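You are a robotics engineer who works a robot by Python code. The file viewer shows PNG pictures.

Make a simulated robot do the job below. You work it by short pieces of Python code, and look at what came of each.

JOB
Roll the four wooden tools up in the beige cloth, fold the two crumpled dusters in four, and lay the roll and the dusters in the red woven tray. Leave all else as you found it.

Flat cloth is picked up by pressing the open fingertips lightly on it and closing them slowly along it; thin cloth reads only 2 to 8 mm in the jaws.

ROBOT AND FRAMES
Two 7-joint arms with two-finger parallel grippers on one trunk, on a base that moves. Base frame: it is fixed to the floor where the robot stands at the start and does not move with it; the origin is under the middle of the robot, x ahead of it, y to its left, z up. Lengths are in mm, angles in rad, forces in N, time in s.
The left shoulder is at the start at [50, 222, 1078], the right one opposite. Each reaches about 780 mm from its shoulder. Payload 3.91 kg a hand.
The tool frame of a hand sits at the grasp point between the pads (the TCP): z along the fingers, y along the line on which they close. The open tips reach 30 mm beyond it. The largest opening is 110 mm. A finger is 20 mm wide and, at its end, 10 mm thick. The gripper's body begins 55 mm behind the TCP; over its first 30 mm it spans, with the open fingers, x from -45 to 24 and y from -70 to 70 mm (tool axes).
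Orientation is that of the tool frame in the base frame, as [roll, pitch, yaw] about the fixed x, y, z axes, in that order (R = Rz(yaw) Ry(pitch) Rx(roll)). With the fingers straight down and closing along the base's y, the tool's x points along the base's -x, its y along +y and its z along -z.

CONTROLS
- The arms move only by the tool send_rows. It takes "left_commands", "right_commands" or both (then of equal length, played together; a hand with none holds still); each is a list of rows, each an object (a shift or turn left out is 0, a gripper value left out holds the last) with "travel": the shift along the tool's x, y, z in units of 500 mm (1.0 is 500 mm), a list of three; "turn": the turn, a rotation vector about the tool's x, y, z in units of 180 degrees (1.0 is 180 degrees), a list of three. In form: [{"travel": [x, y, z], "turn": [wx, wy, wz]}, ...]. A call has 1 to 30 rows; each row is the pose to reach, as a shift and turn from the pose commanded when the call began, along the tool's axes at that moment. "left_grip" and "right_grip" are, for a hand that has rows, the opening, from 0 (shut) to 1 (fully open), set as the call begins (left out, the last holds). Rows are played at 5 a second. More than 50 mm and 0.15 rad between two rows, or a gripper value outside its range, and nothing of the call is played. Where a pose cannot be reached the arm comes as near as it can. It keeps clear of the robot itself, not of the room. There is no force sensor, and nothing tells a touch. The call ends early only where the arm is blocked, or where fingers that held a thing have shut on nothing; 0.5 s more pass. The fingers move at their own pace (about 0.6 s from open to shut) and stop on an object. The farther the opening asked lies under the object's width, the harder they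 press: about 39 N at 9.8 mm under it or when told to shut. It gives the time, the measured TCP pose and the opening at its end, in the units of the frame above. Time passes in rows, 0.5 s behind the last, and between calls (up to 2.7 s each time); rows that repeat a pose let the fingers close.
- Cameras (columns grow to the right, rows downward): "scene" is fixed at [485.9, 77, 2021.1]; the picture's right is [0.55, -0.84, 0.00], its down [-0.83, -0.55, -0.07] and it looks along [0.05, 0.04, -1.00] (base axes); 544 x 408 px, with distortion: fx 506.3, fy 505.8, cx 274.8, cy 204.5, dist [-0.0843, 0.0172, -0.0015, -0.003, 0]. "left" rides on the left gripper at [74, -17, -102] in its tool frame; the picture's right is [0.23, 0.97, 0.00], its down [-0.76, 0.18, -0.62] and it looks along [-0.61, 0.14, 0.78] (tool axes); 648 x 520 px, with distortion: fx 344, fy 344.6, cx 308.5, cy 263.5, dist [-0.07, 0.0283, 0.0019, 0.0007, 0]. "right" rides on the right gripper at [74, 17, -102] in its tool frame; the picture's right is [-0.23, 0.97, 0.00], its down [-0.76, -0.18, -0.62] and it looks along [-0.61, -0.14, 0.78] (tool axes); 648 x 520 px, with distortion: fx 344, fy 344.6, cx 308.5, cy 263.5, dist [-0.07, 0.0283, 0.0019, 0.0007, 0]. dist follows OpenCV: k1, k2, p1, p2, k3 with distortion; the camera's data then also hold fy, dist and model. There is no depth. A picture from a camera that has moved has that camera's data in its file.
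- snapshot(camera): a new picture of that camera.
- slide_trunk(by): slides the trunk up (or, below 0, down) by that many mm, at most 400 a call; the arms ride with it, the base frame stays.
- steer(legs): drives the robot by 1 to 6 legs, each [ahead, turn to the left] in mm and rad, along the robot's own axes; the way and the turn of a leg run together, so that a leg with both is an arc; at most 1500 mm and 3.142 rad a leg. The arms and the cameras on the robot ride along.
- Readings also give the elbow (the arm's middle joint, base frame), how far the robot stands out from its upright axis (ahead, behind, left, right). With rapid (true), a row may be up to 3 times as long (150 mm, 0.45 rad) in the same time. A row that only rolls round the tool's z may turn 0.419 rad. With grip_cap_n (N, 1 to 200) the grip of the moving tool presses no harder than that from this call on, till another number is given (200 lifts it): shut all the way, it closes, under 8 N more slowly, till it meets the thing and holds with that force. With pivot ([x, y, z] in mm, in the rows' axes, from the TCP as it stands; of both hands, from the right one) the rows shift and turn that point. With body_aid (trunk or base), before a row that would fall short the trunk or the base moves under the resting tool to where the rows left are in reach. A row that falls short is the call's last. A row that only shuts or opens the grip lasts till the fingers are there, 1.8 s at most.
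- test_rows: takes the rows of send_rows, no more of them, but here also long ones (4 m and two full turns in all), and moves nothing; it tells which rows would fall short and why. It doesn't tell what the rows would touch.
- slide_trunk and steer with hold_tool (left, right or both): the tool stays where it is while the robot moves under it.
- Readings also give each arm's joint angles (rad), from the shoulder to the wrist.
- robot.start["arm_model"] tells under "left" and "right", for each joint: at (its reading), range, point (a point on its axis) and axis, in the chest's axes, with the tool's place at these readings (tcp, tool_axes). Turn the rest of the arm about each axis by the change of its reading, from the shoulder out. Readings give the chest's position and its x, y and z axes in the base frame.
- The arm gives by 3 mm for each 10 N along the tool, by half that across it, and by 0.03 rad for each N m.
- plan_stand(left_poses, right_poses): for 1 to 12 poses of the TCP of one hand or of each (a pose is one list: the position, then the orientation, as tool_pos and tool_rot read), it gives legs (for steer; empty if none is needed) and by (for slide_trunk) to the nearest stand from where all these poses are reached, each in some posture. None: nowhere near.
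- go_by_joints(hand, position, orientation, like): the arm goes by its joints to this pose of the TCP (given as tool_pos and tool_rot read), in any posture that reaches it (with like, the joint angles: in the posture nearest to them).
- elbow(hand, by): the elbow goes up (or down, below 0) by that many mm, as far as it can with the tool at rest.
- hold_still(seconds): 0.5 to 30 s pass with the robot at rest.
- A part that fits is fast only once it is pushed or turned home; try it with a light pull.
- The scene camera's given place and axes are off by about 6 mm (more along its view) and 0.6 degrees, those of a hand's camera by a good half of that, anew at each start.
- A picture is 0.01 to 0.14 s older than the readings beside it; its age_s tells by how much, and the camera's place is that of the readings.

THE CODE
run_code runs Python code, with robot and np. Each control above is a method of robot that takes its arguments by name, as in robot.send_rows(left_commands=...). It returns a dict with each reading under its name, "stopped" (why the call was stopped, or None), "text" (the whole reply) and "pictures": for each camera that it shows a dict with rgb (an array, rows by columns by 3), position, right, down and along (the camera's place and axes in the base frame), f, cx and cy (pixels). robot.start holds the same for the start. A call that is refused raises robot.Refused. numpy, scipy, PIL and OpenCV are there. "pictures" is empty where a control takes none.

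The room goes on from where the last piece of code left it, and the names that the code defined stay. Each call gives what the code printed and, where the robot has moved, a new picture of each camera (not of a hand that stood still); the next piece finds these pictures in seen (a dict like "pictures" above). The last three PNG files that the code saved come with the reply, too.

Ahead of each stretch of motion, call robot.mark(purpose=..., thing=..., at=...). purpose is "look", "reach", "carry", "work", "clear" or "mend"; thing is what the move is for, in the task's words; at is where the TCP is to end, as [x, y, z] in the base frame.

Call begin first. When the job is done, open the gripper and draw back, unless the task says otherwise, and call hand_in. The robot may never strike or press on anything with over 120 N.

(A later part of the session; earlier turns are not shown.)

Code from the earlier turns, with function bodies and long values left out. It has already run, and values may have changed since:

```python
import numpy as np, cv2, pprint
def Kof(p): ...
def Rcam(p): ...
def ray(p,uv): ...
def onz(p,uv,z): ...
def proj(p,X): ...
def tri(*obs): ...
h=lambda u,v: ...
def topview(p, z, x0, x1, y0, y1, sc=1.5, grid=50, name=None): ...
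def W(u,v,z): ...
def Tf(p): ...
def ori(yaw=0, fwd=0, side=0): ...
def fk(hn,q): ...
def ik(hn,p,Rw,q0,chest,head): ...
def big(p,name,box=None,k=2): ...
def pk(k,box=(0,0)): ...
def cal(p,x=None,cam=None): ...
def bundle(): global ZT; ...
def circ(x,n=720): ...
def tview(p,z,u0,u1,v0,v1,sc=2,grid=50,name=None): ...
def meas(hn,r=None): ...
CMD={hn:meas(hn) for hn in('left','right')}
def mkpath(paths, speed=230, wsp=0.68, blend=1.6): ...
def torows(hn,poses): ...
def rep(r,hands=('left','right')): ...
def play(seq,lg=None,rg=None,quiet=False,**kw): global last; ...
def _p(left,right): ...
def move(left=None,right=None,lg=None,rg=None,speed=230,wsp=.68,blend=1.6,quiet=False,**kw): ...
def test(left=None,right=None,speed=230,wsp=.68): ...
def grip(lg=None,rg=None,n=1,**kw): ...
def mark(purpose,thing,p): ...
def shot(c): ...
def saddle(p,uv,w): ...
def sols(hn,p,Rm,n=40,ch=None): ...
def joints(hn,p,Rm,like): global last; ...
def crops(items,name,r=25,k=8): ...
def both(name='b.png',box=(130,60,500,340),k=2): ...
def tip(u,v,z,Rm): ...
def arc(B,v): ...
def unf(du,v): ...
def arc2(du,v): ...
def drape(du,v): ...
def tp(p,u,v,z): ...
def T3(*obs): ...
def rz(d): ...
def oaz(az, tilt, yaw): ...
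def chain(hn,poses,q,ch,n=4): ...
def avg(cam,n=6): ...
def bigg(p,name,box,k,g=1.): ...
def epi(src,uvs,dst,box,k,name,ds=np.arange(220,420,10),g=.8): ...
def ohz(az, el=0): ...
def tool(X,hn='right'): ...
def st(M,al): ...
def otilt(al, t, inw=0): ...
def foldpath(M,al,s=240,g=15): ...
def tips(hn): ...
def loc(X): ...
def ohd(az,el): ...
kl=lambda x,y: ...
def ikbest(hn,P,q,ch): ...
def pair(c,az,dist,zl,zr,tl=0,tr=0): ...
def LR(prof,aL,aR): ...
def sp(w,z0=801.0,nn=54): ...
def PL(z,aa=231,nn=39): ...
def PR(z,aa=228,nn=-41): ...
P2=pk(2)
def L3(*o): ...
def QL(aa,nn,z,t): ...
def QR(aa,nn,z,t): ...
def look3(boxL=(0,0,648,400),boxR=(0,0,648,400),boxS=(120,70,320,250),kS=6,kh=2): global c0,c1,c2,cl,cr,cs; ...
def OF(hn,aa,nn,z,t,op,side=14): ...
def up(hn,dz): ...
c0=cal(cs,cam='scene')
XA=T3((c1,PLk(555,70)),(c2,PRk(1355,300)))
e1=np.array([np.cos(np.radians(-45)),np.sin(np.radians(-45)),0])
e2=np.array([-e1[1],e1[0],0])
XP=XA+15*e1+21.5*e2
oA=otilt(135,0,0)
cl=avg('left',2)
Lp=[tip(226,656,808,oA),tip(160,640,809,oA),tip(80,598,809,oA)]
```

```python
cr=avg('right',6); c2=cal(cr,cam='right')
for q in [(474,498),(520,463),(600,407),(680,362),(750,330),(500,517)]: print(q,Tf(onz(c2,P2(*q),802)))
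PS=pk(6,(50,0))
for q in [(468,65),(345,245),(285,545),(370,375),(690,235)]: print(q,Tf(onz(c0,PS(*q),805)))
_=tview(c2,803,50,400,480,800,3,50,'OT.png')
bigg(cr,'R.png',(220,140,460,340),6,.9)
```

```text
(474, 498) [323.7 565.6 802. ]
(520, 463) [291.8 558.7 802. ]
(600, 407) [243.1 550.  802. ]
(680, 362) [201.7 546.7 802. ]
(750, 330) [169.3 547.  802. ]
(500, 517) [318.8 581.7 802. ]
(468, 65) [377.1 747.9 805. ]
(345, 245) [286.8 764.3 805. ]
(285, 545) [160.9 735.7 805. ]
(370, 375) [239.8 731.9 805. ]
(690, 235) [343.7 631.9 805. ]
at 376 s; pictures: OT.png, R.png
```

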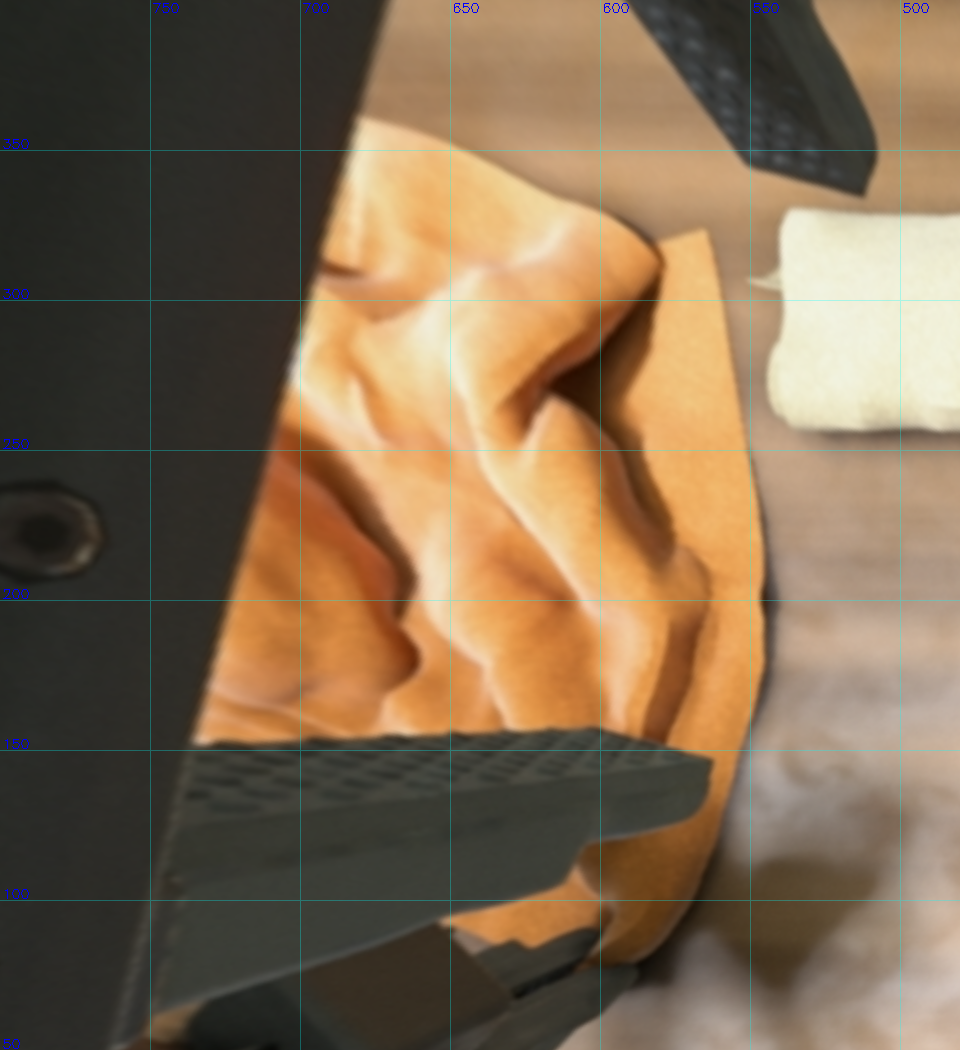

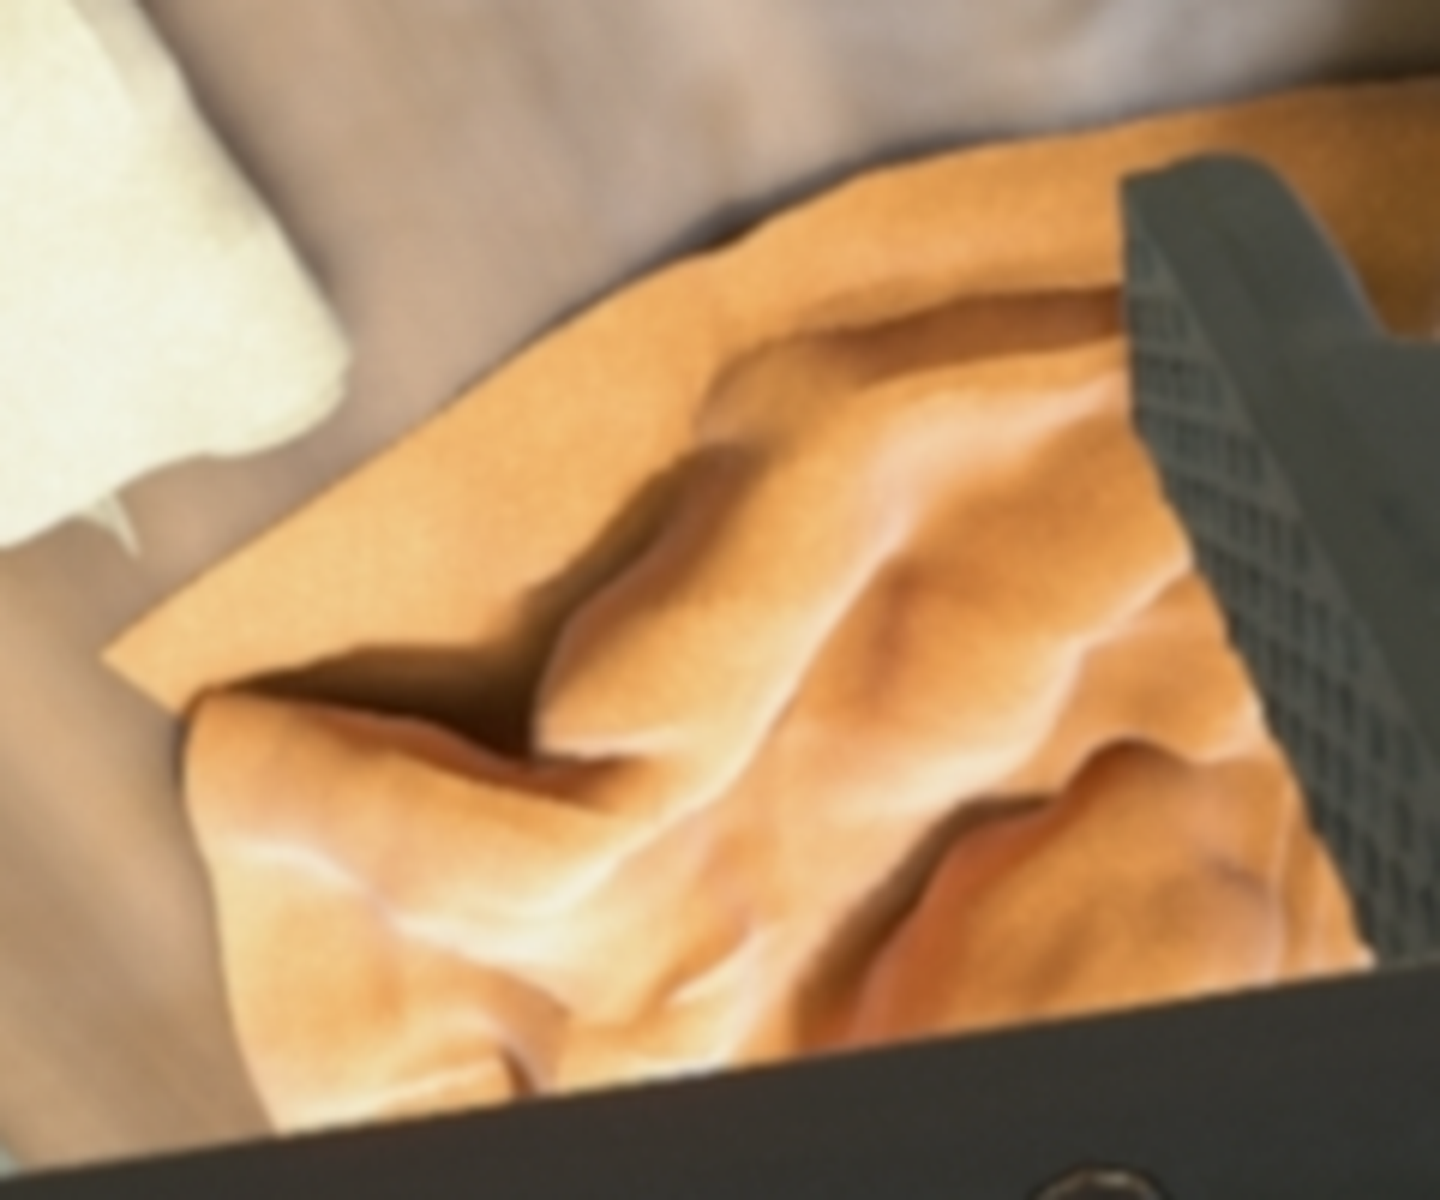

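```python
oA2=otilt(155,0,0)
Lp=[tip(30,606,810,otilt(145,0,0)),tip(-22,622,812,oA2)]
Rp=[tip(205,490,935,otilt(275,0,0)),tip(205,505,915,otilt(300,0,0))]
print(test(left=Lp,right=Rp)['text'][:200])
mark('work','orange duster',Lp[-1][0])
r=move(left=Lp,right=Rp,rg=40,lg=None,speed=110)
look3(boxS=(50,0,250,180),kS=6)
```

```text
8 rows: every row is in reach
every row is in reach
t 378.0 stopped None chest z 1232.8
  left [-22.  621.8 842.4] err [ 0.  -0.2  0.4] rot err 0.0 open 2.4 q [1.121, 0.754, -1.955, 2.243, 0.855, -1.285, 1.227] elbow [ -11.3  894.2 1126. ]
  right [204.  504.8 944.6] err [-1.  -0.2 -0.4] rot err 0.3 open 40.4 q [1.504, 0.087, -1.815, 1.272, 1.576, -1.311, -0.901] elbow [  81.3  253.2 1208. ]
at 378 s; pictures: scene, right, left, L.png, R.png, S.png
```

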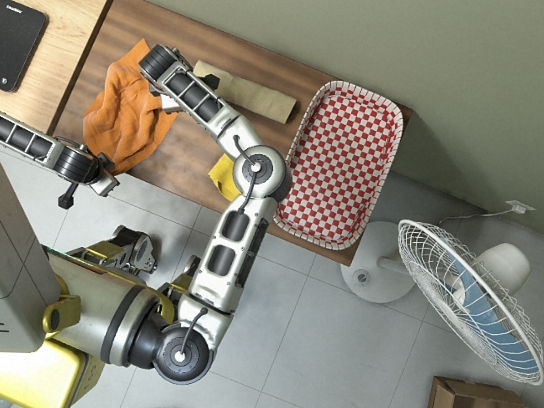

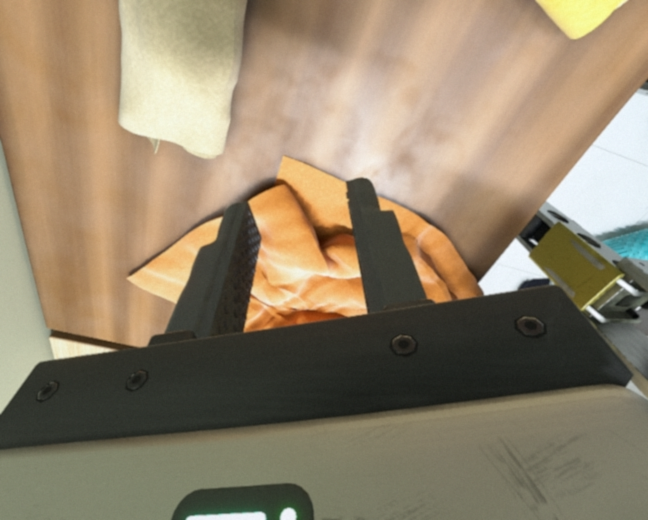

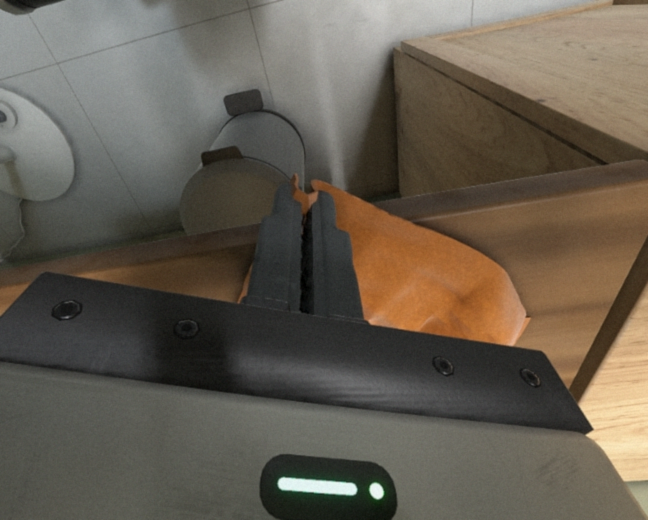

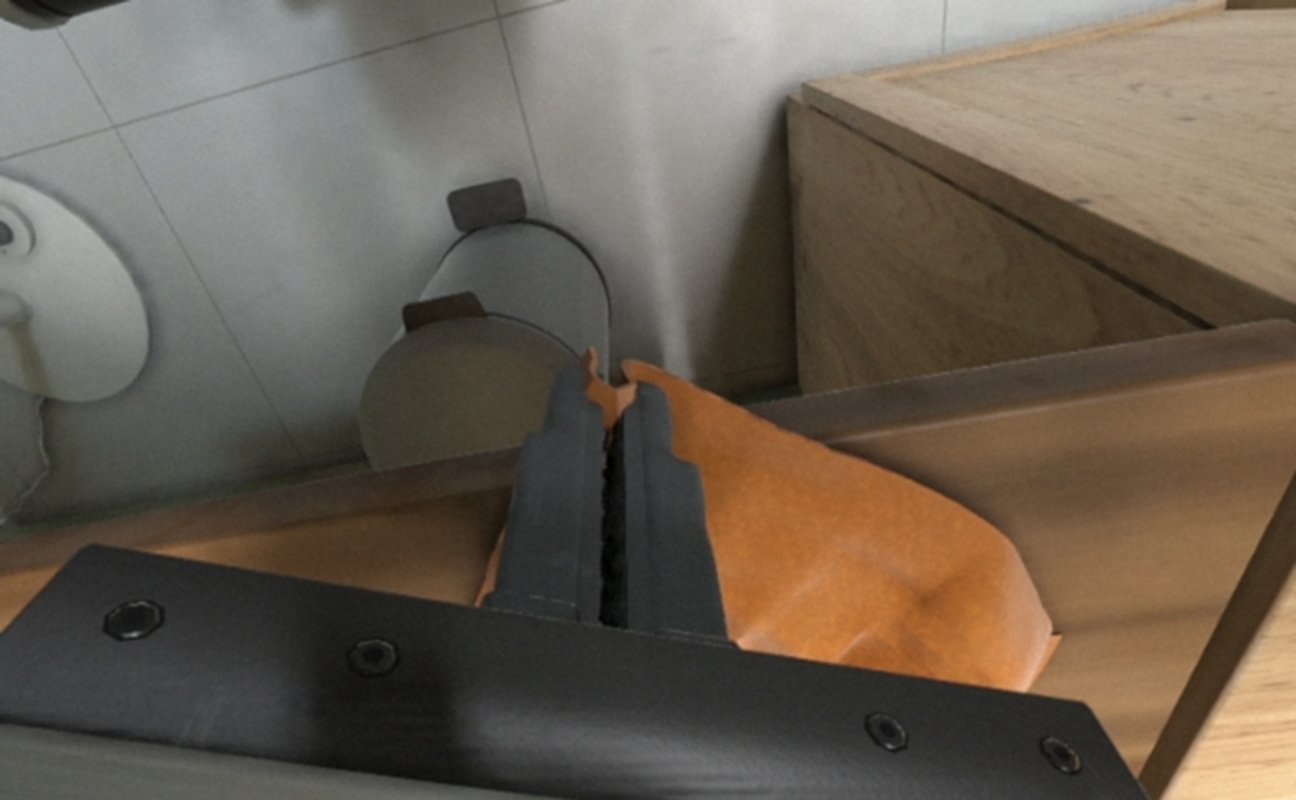

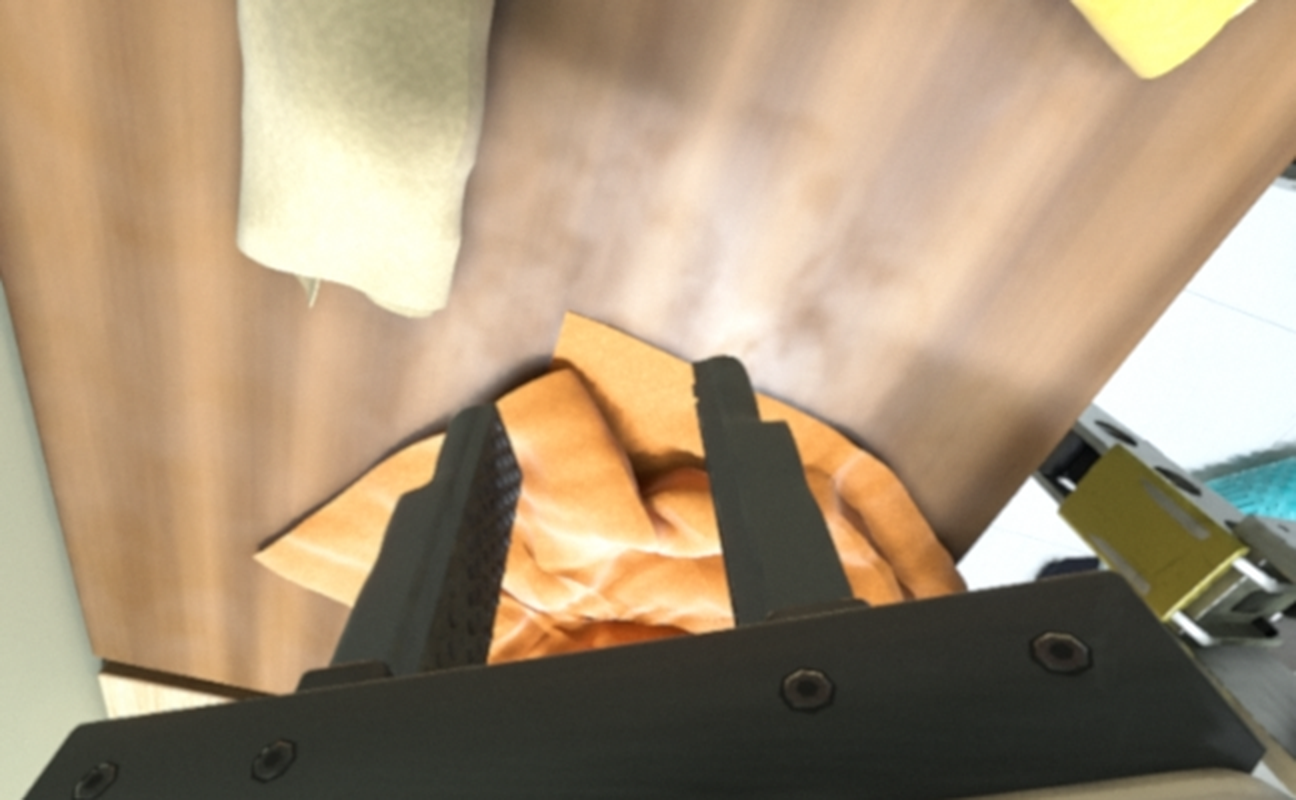

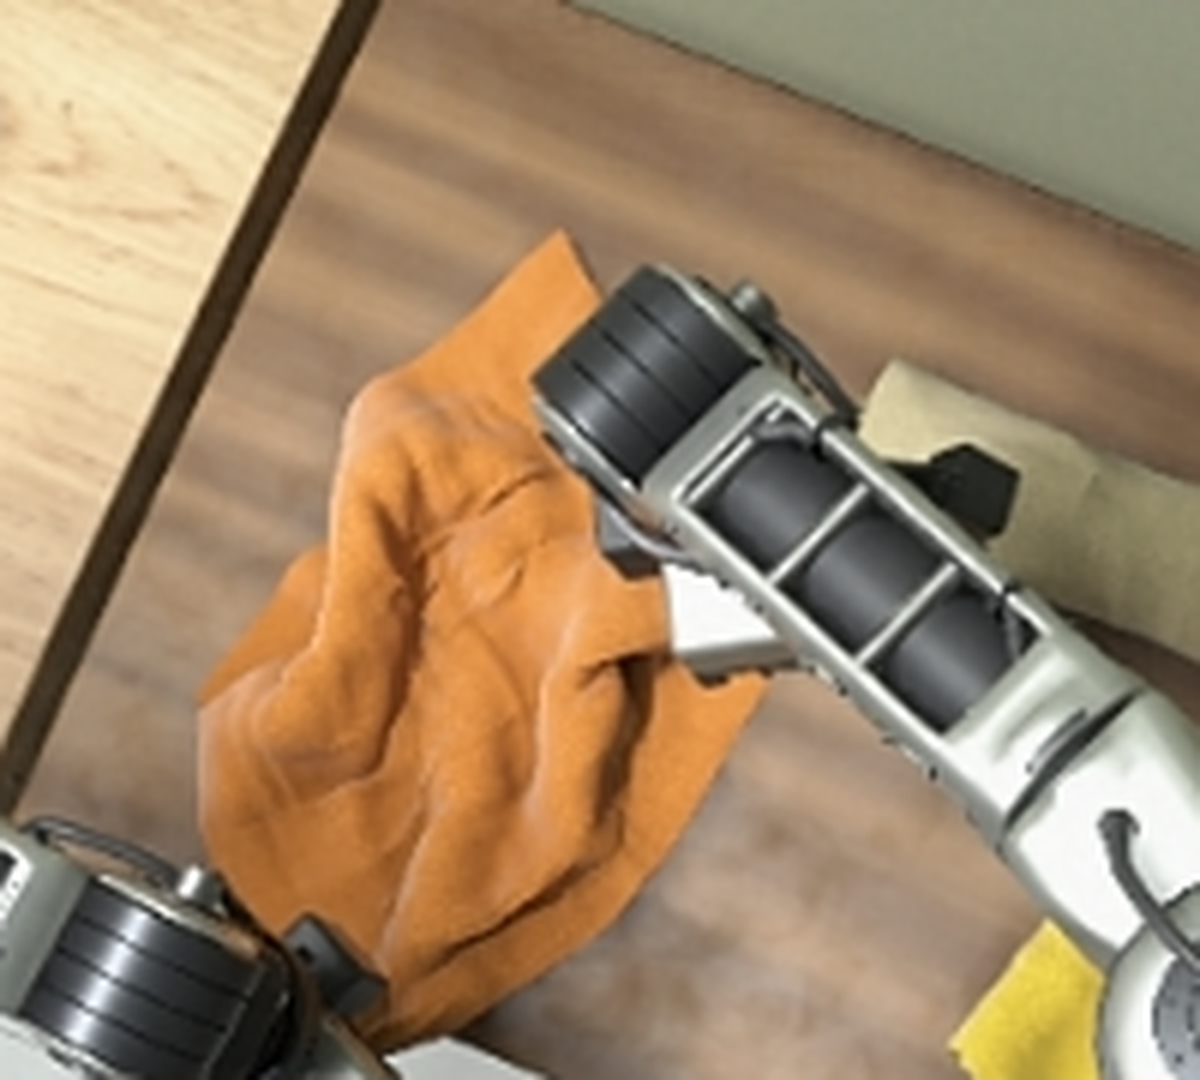

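```python
cr=avg('right',6); c2=cal(cr,cam='right')
XB=Tf(onz(c2,P2(567,310),802)); print(XB)
for q,z in [((690,362),802),((760,393),802),((553,358),802),((560,368),815),((590,400),815),((625,455),815),((640,490),815),((690,470),815)]: print(q,Tf(onz(c2,P2(*q),z)))
_=tview(c2,802,120,280,510,660,7,20,'OT.png')
bigg(cr,'R.png',(230,135,390,290),8,1.3)
```

```text
[211.8 525.8 802. ]
(690, 362) [162.1 531.6 802. ]
(760, 393) [131.4 535.6 802. ]
(553, 358) [212.1 545.5 802. ]
(560, 368) [209.2 542.4 815. ]
(590, 400) [195.3 551.6 815. ]
(625, 455) [175.6 570.8 815. ]
(640, 490) [164.7 585.  815. ]
(690, 470) [148.7 569.8 815. ]
at 378 s; pictures: OT.png, R.png
```

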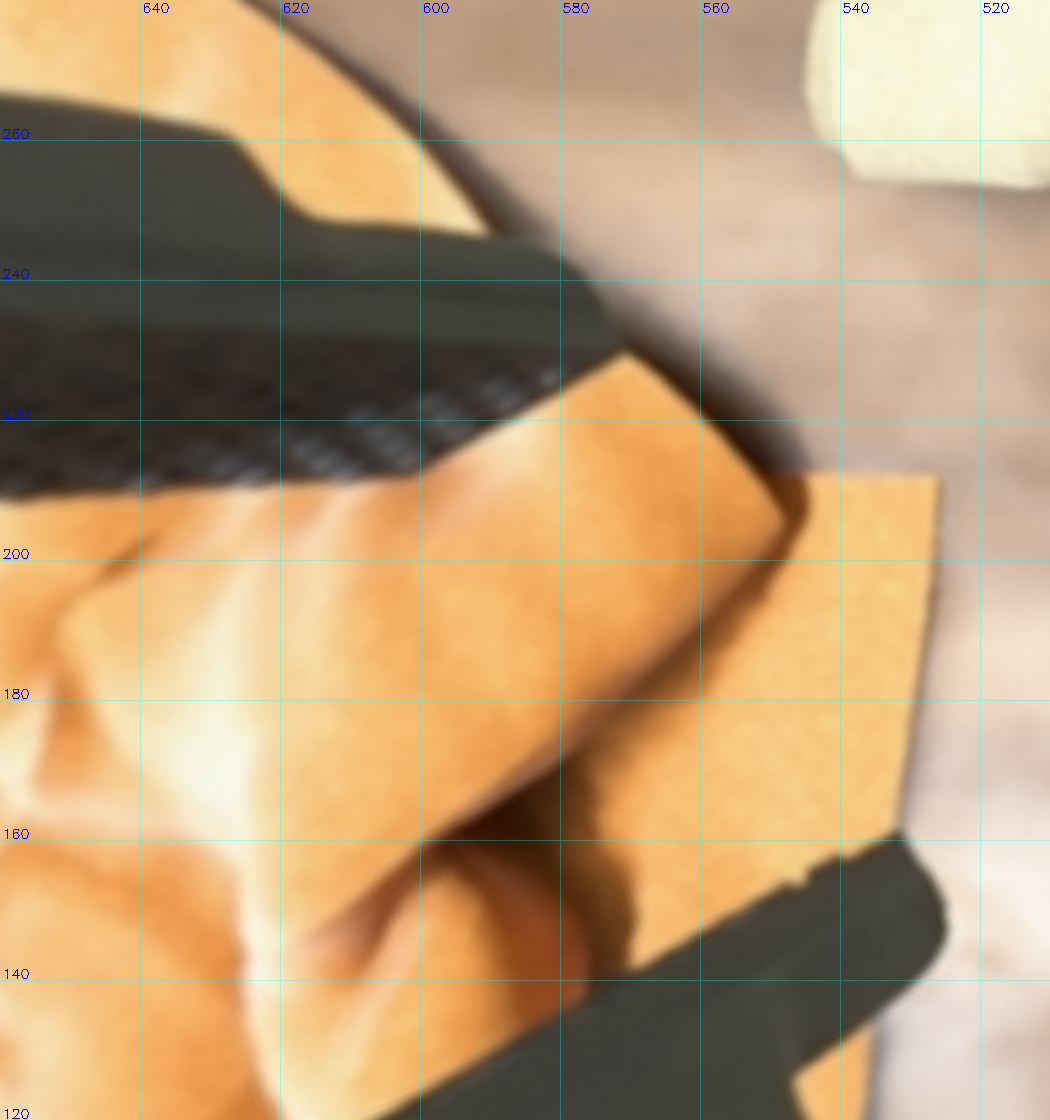

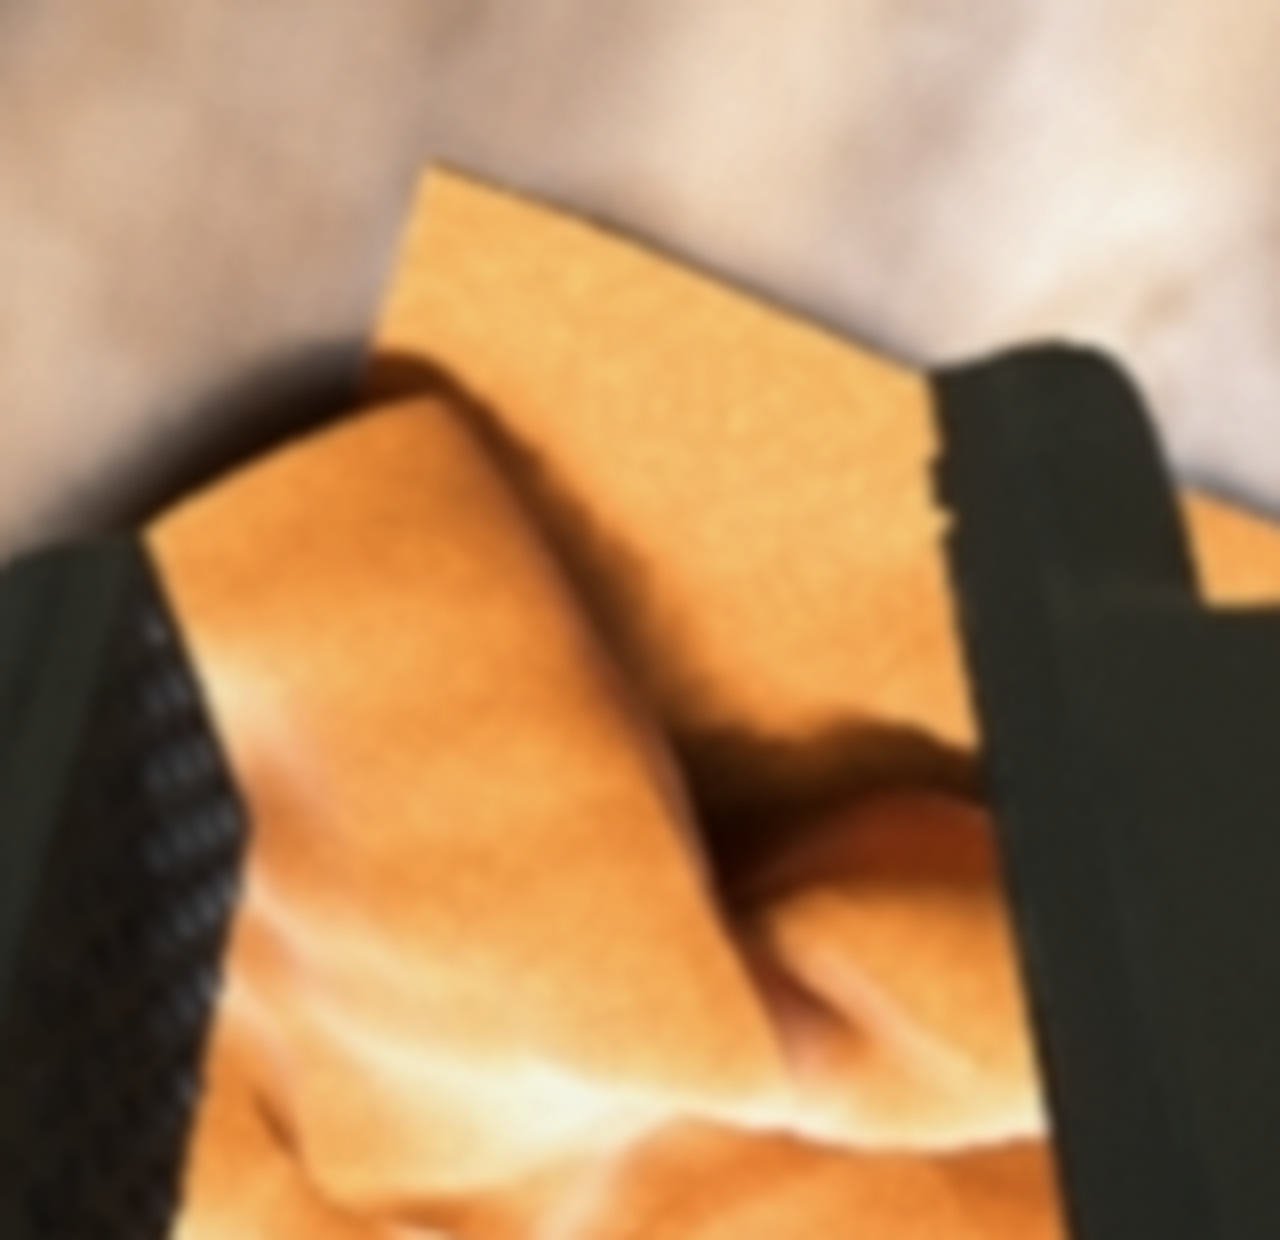

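```python
f1=np.array([np.cos(np.radians(174)),np.sin(np.radians(174)),0]); f2=np.array([f1[1],-f1[0],0])  # along the edge to A, into the cloth
print(f1,f2)
XQ=XB+17*f1+9.5*f2
oB=otilt(354,-2,0)
Rp=[tip(*(XQ-16*f2)[:2],870,otilt(335,-2,0)),tip(*(XQ-14*f2)[:2],822,oB),tip(*(XQ-7*f2)[:2],808,oB),tip(XQ[0],XQ[1],805,oB)]
print(test(right=Rp)['text'][:200])
mark('reach','orange duster',Rp[-1][0])
r=move(right=Rp,rg=0,speed=80)
r=play({'right':[tip(XQ[0],XQ[1],800.9,oB)]})
cr=avg('right',2); bigg(cr,'R.png',(130,60,450,330),4,1.2)
```

```text
[-1.   0.1  0. ] [0.1 1.  0. ]
10 rows: every row is in reach
every row is in reach
t 380.7 stopped None chest z 1232.8
  right [194.9 535.2 835.2] err [-0.9 -0.7  0.2] rot err 0.2 open 0.0 q [1.278, -0.063, -1.894, 1.009, 1.482, -1.131, -1.899] elbow [  65.5  298.  1141. ]
t 381.1 stopped None chest z 1232.9
  right [194.7 535.6 831.6] err [-1.  -0.4  0.7] rot err 0.2 open 0.0 q [1.269, -0.066, -1.895, 0.998, 1.478, -1.126, -1.902] elbow [  64.7  299.2 1139. ]
at 381 s; pictures: scene, right, R.png
```

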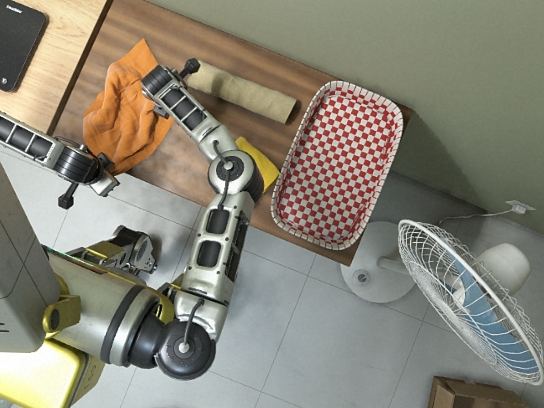

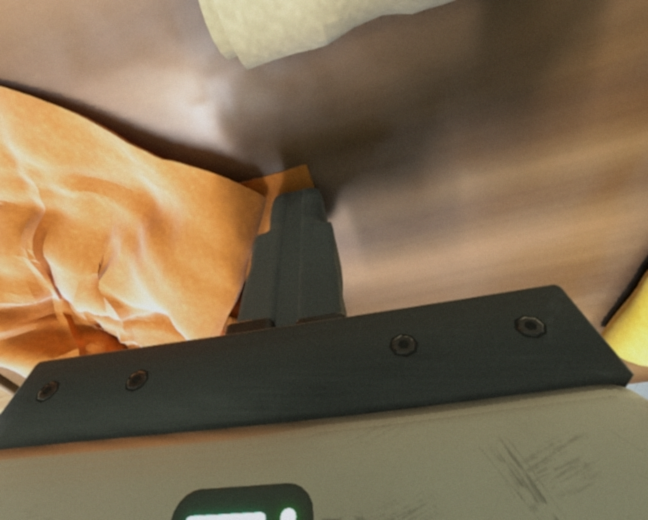

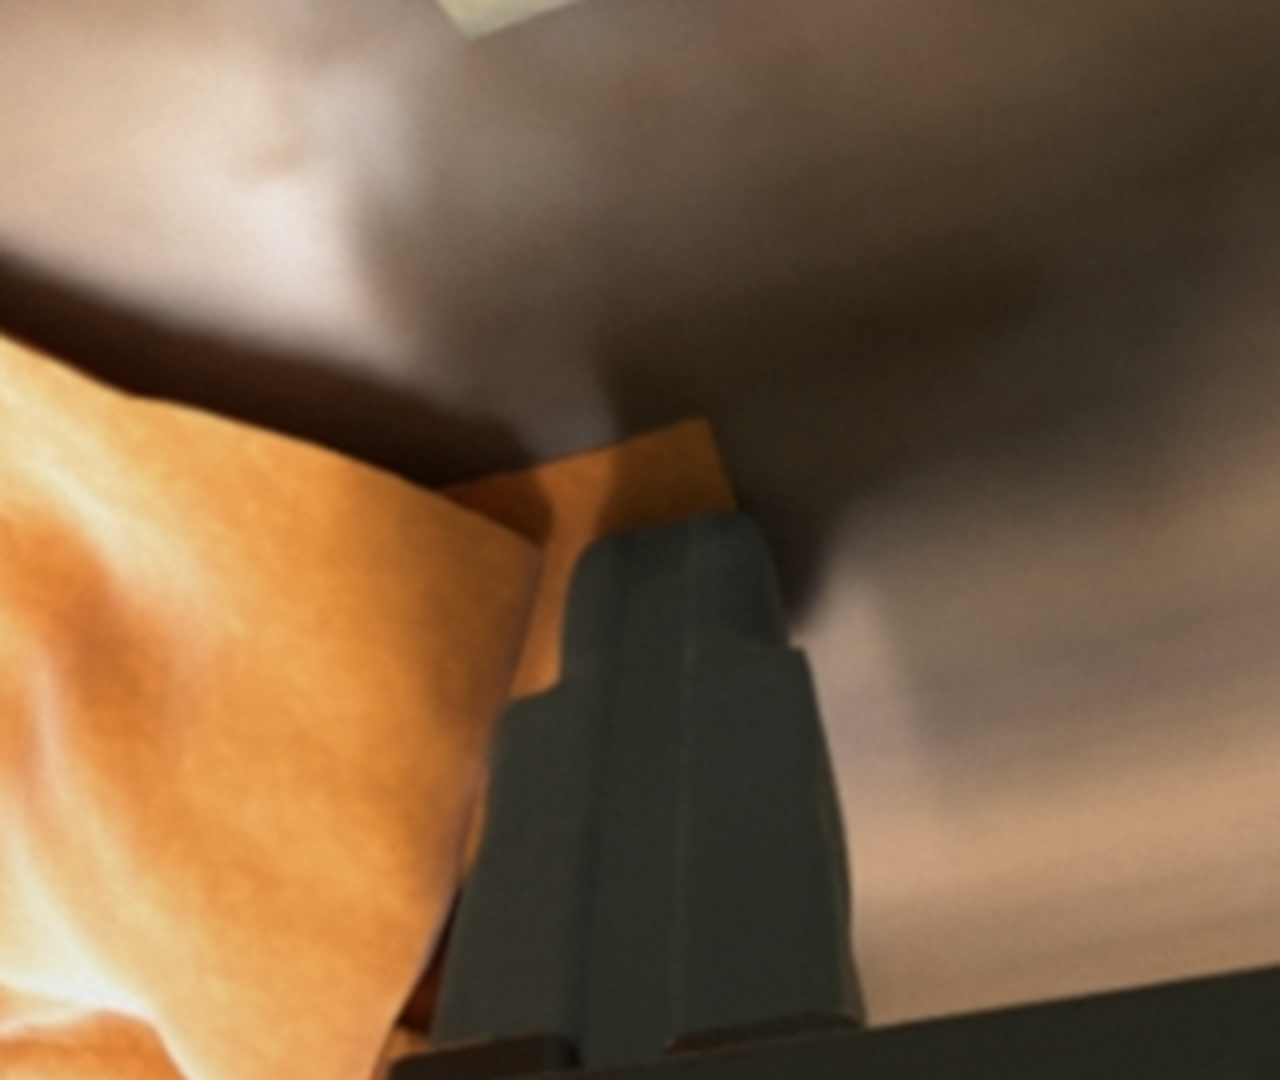

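```python
mark('work','orange duster',CMD['right'][0])
oB5=otilt(354,-5,0)
r=play({'right':[tip(XQ[0],XQ[1],801.2,oB5)]},quiet=True)
X1=XQ+2*f2
r=play({'right':[tip(XQ[0],XQ[1],801.8,oB5),tip(X1[0],X1[1],802.1,oB5),tip(X1[0],X1[1],801.6,otilt(354,-2.5,0))]},rg=28)
cr=avg('right',2); bigg(cr,'R.png',(130,60,450,330),4,1.2)
```

```text
t 383.3 stopped None chest z 1232.8
  right [195.1 537.3 832.4] err [-0.9 -0.3  0.8] rot err 0.3 open 28.0 q [1.267, -0.063, -1.887, 1.004, 1.471, -1.119, -1.901] elbow [  64.5  298.2 1138. ]
at 383 s; pictures: scene, right, R.png
```

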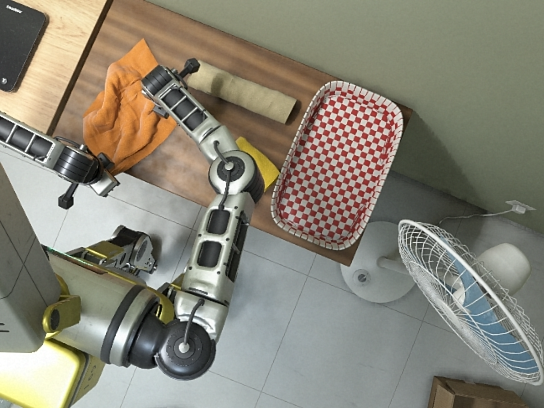

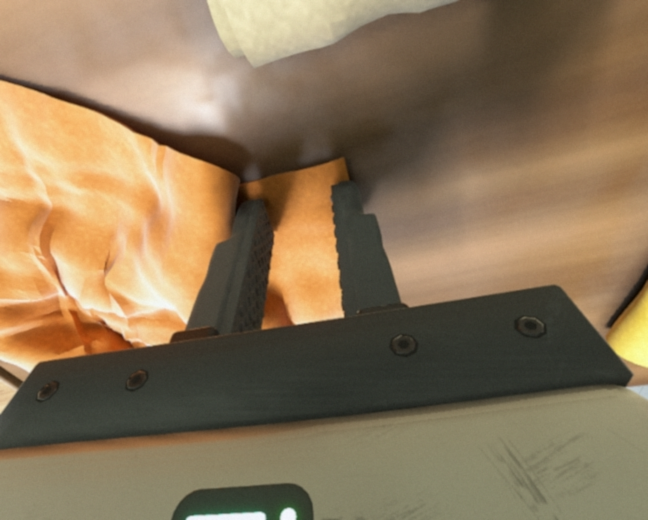

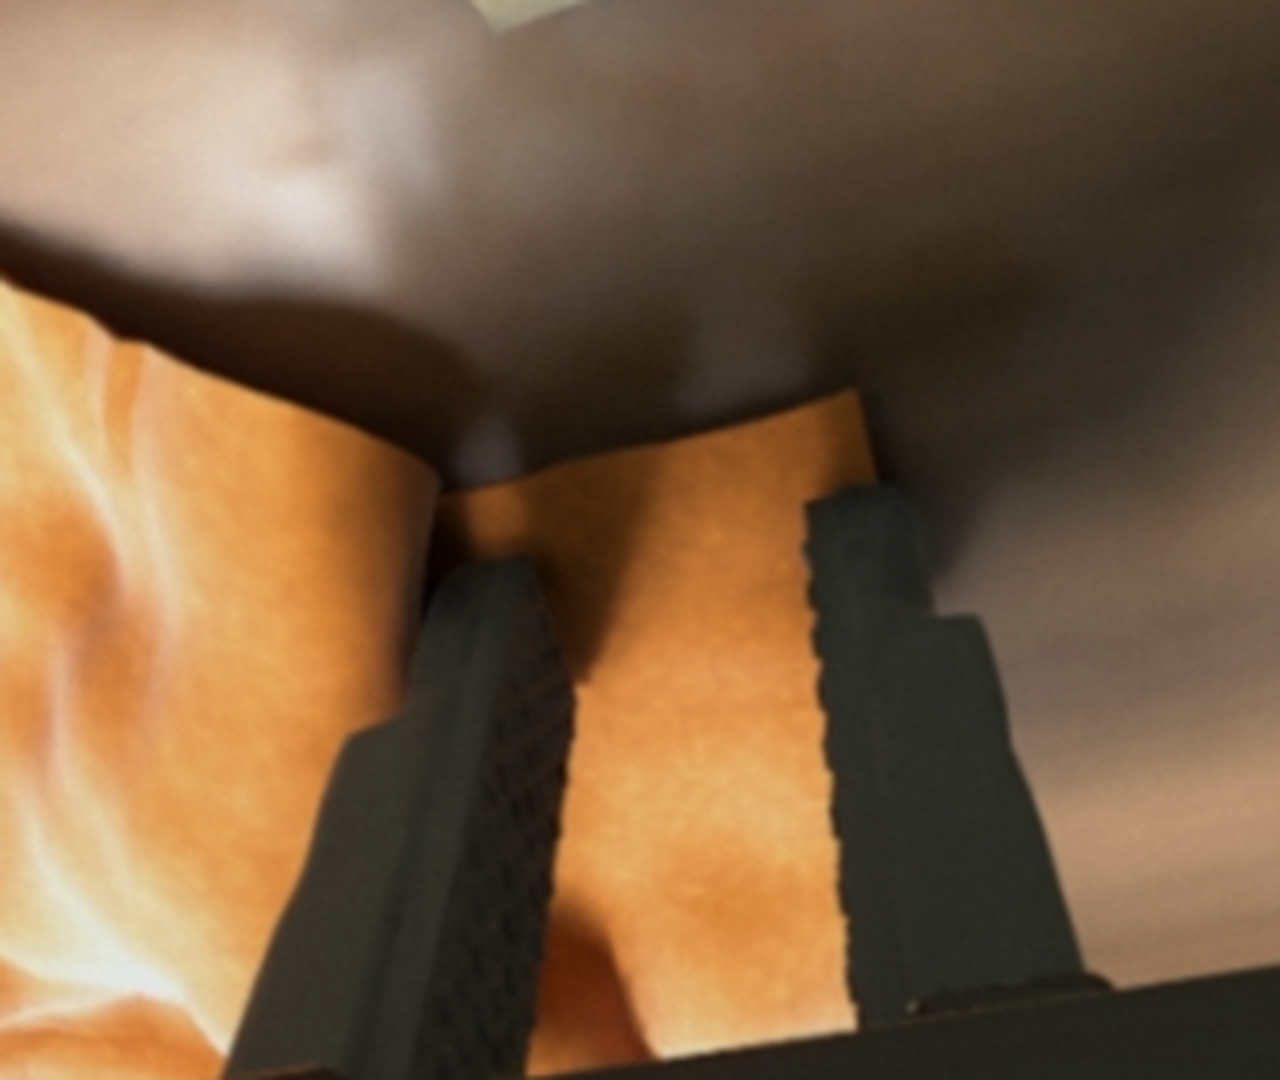

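```python
oB0=otilt(354,0,0)
r=play({'right':[tip(X1[0],X1[1],800.5,oB0)]},quiet=True)
r=grip(rg=0,grip_cap_n=7,n=5)
r=grip(rg=0,grip_cap_n=22,n=1)
cr=avg('right',2); bigg(cr,'R.png',(130,60,450,330),4,1.2)
print(tips('left'),tips('right'),np.linalg.norm(tips('left')-tips('right')))
```

```text
t 386.7 stopped None chest z 1232.8
  right [195.1 539.1 831.7] err [-1.   0.2  1.2] rot err 0.4 open 1.4 q [1.264, -0.11, -1.895, 0.941, 1.477, -1.166, -1.913] elbow [  62.1  311.9 1138. ]
t 387.0 stopped None chest z 1232.8
  right [195.1 539.1 831.7] err [-1.   0.2  1.2] rot err 0.4 open 1.4 q [1.264, -0.11, -1.895, 0.941, 1.477, -1.166, -1.913] elbow [  62.1  311.9 1138. ]
[-22. 622. 812.] [196.1 539.  800.5] 233.64559560435077
at 387 s; pictures: scene, right, R.png
```

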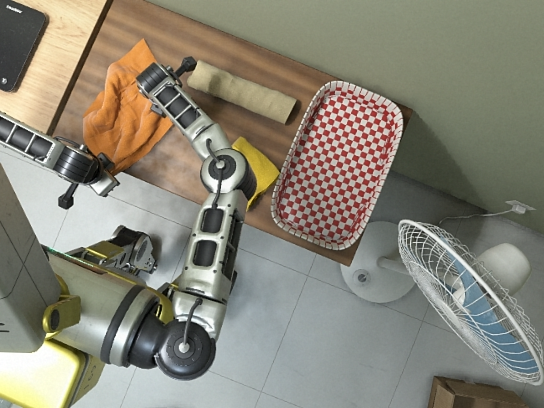

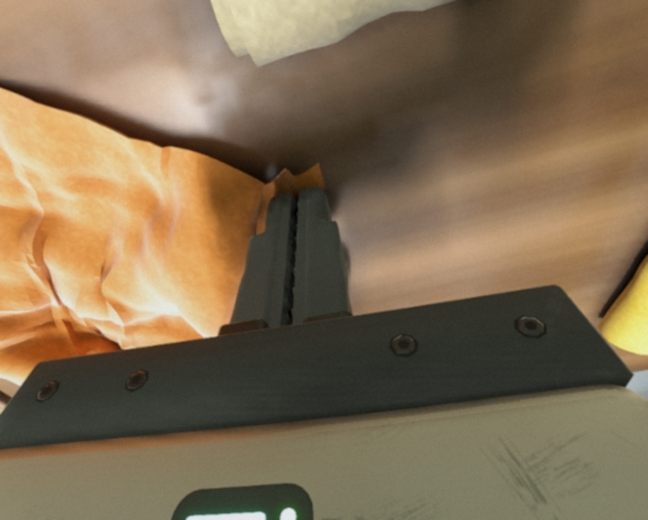

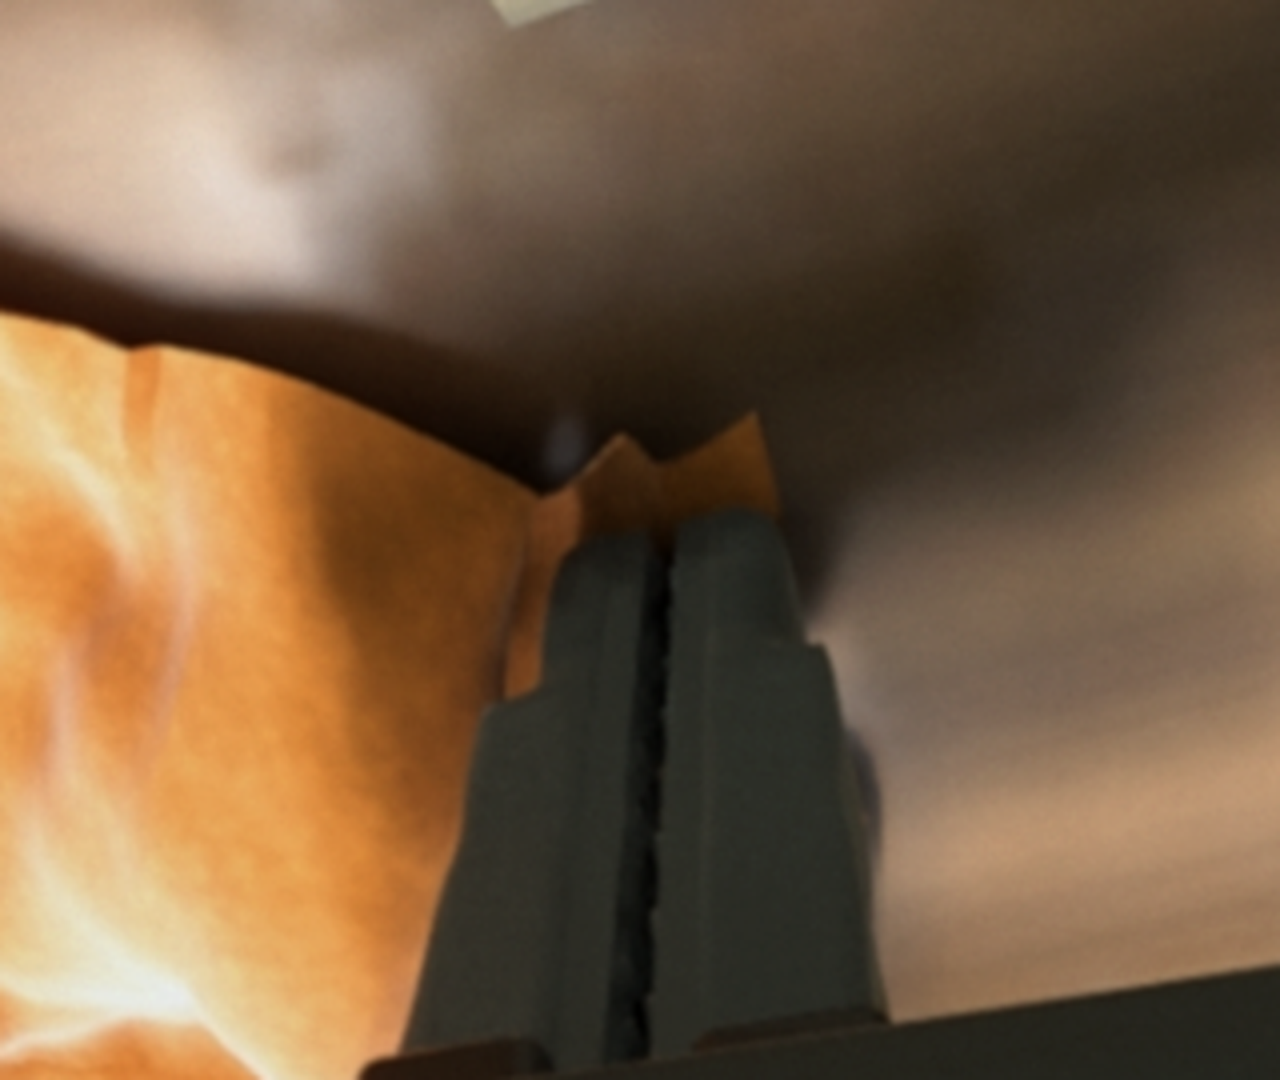

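```python
def two(mid,alx,d,z,t=0,dl=0,dr=0):
    _,aa,nn=st((0,0),alx); m=np.array([mid[0],mid[1],z])
    return tip(*(m+aa*d/2),otilt(alx+dl,t,0)), tip(*(m-aa*d/2),otilt(alx+180+dr,-t,0))
ps=[two((87,578),159,233,830,0,-4,10),two((84,577),153,233,900,0,-2,4)]
Lp=[p[0] for p in ps]; Rp=[p[1] for p in ps]
print(test(left=Lp,right=Rp)['text'][:200])
mark('work','orange duster',Rp[-1][0])
r=move(left=Lp,right=Rp,speed=110)
look3(boxS=(50,0,250,180),kS=6)
```

```text
4 rows: every row is in reach
every row is in reach
t 388.9 stopped None chest z 1233.5
  left [-19.9 630.  930.1] err [-0.1  0.1  0.1] rot err 0.4 open 2.4 q [1.318, 0.84, -1.852, 2.445, 1.094, -1.412, 1.169] elbow [ -10.7  913.5 1175. ]
  right [186.6 523.9 930.9] err [-1.2 -0.2  0.9] rot err 0.1 open 1.4 q [1.471, 0.042, -1.822, 1.276, 1.552, -1.299, -1.492] elbow [  81.   267.5 1199. ]
at 389 s; pictures: scene, right, left, L.png, R.png, S.png
```

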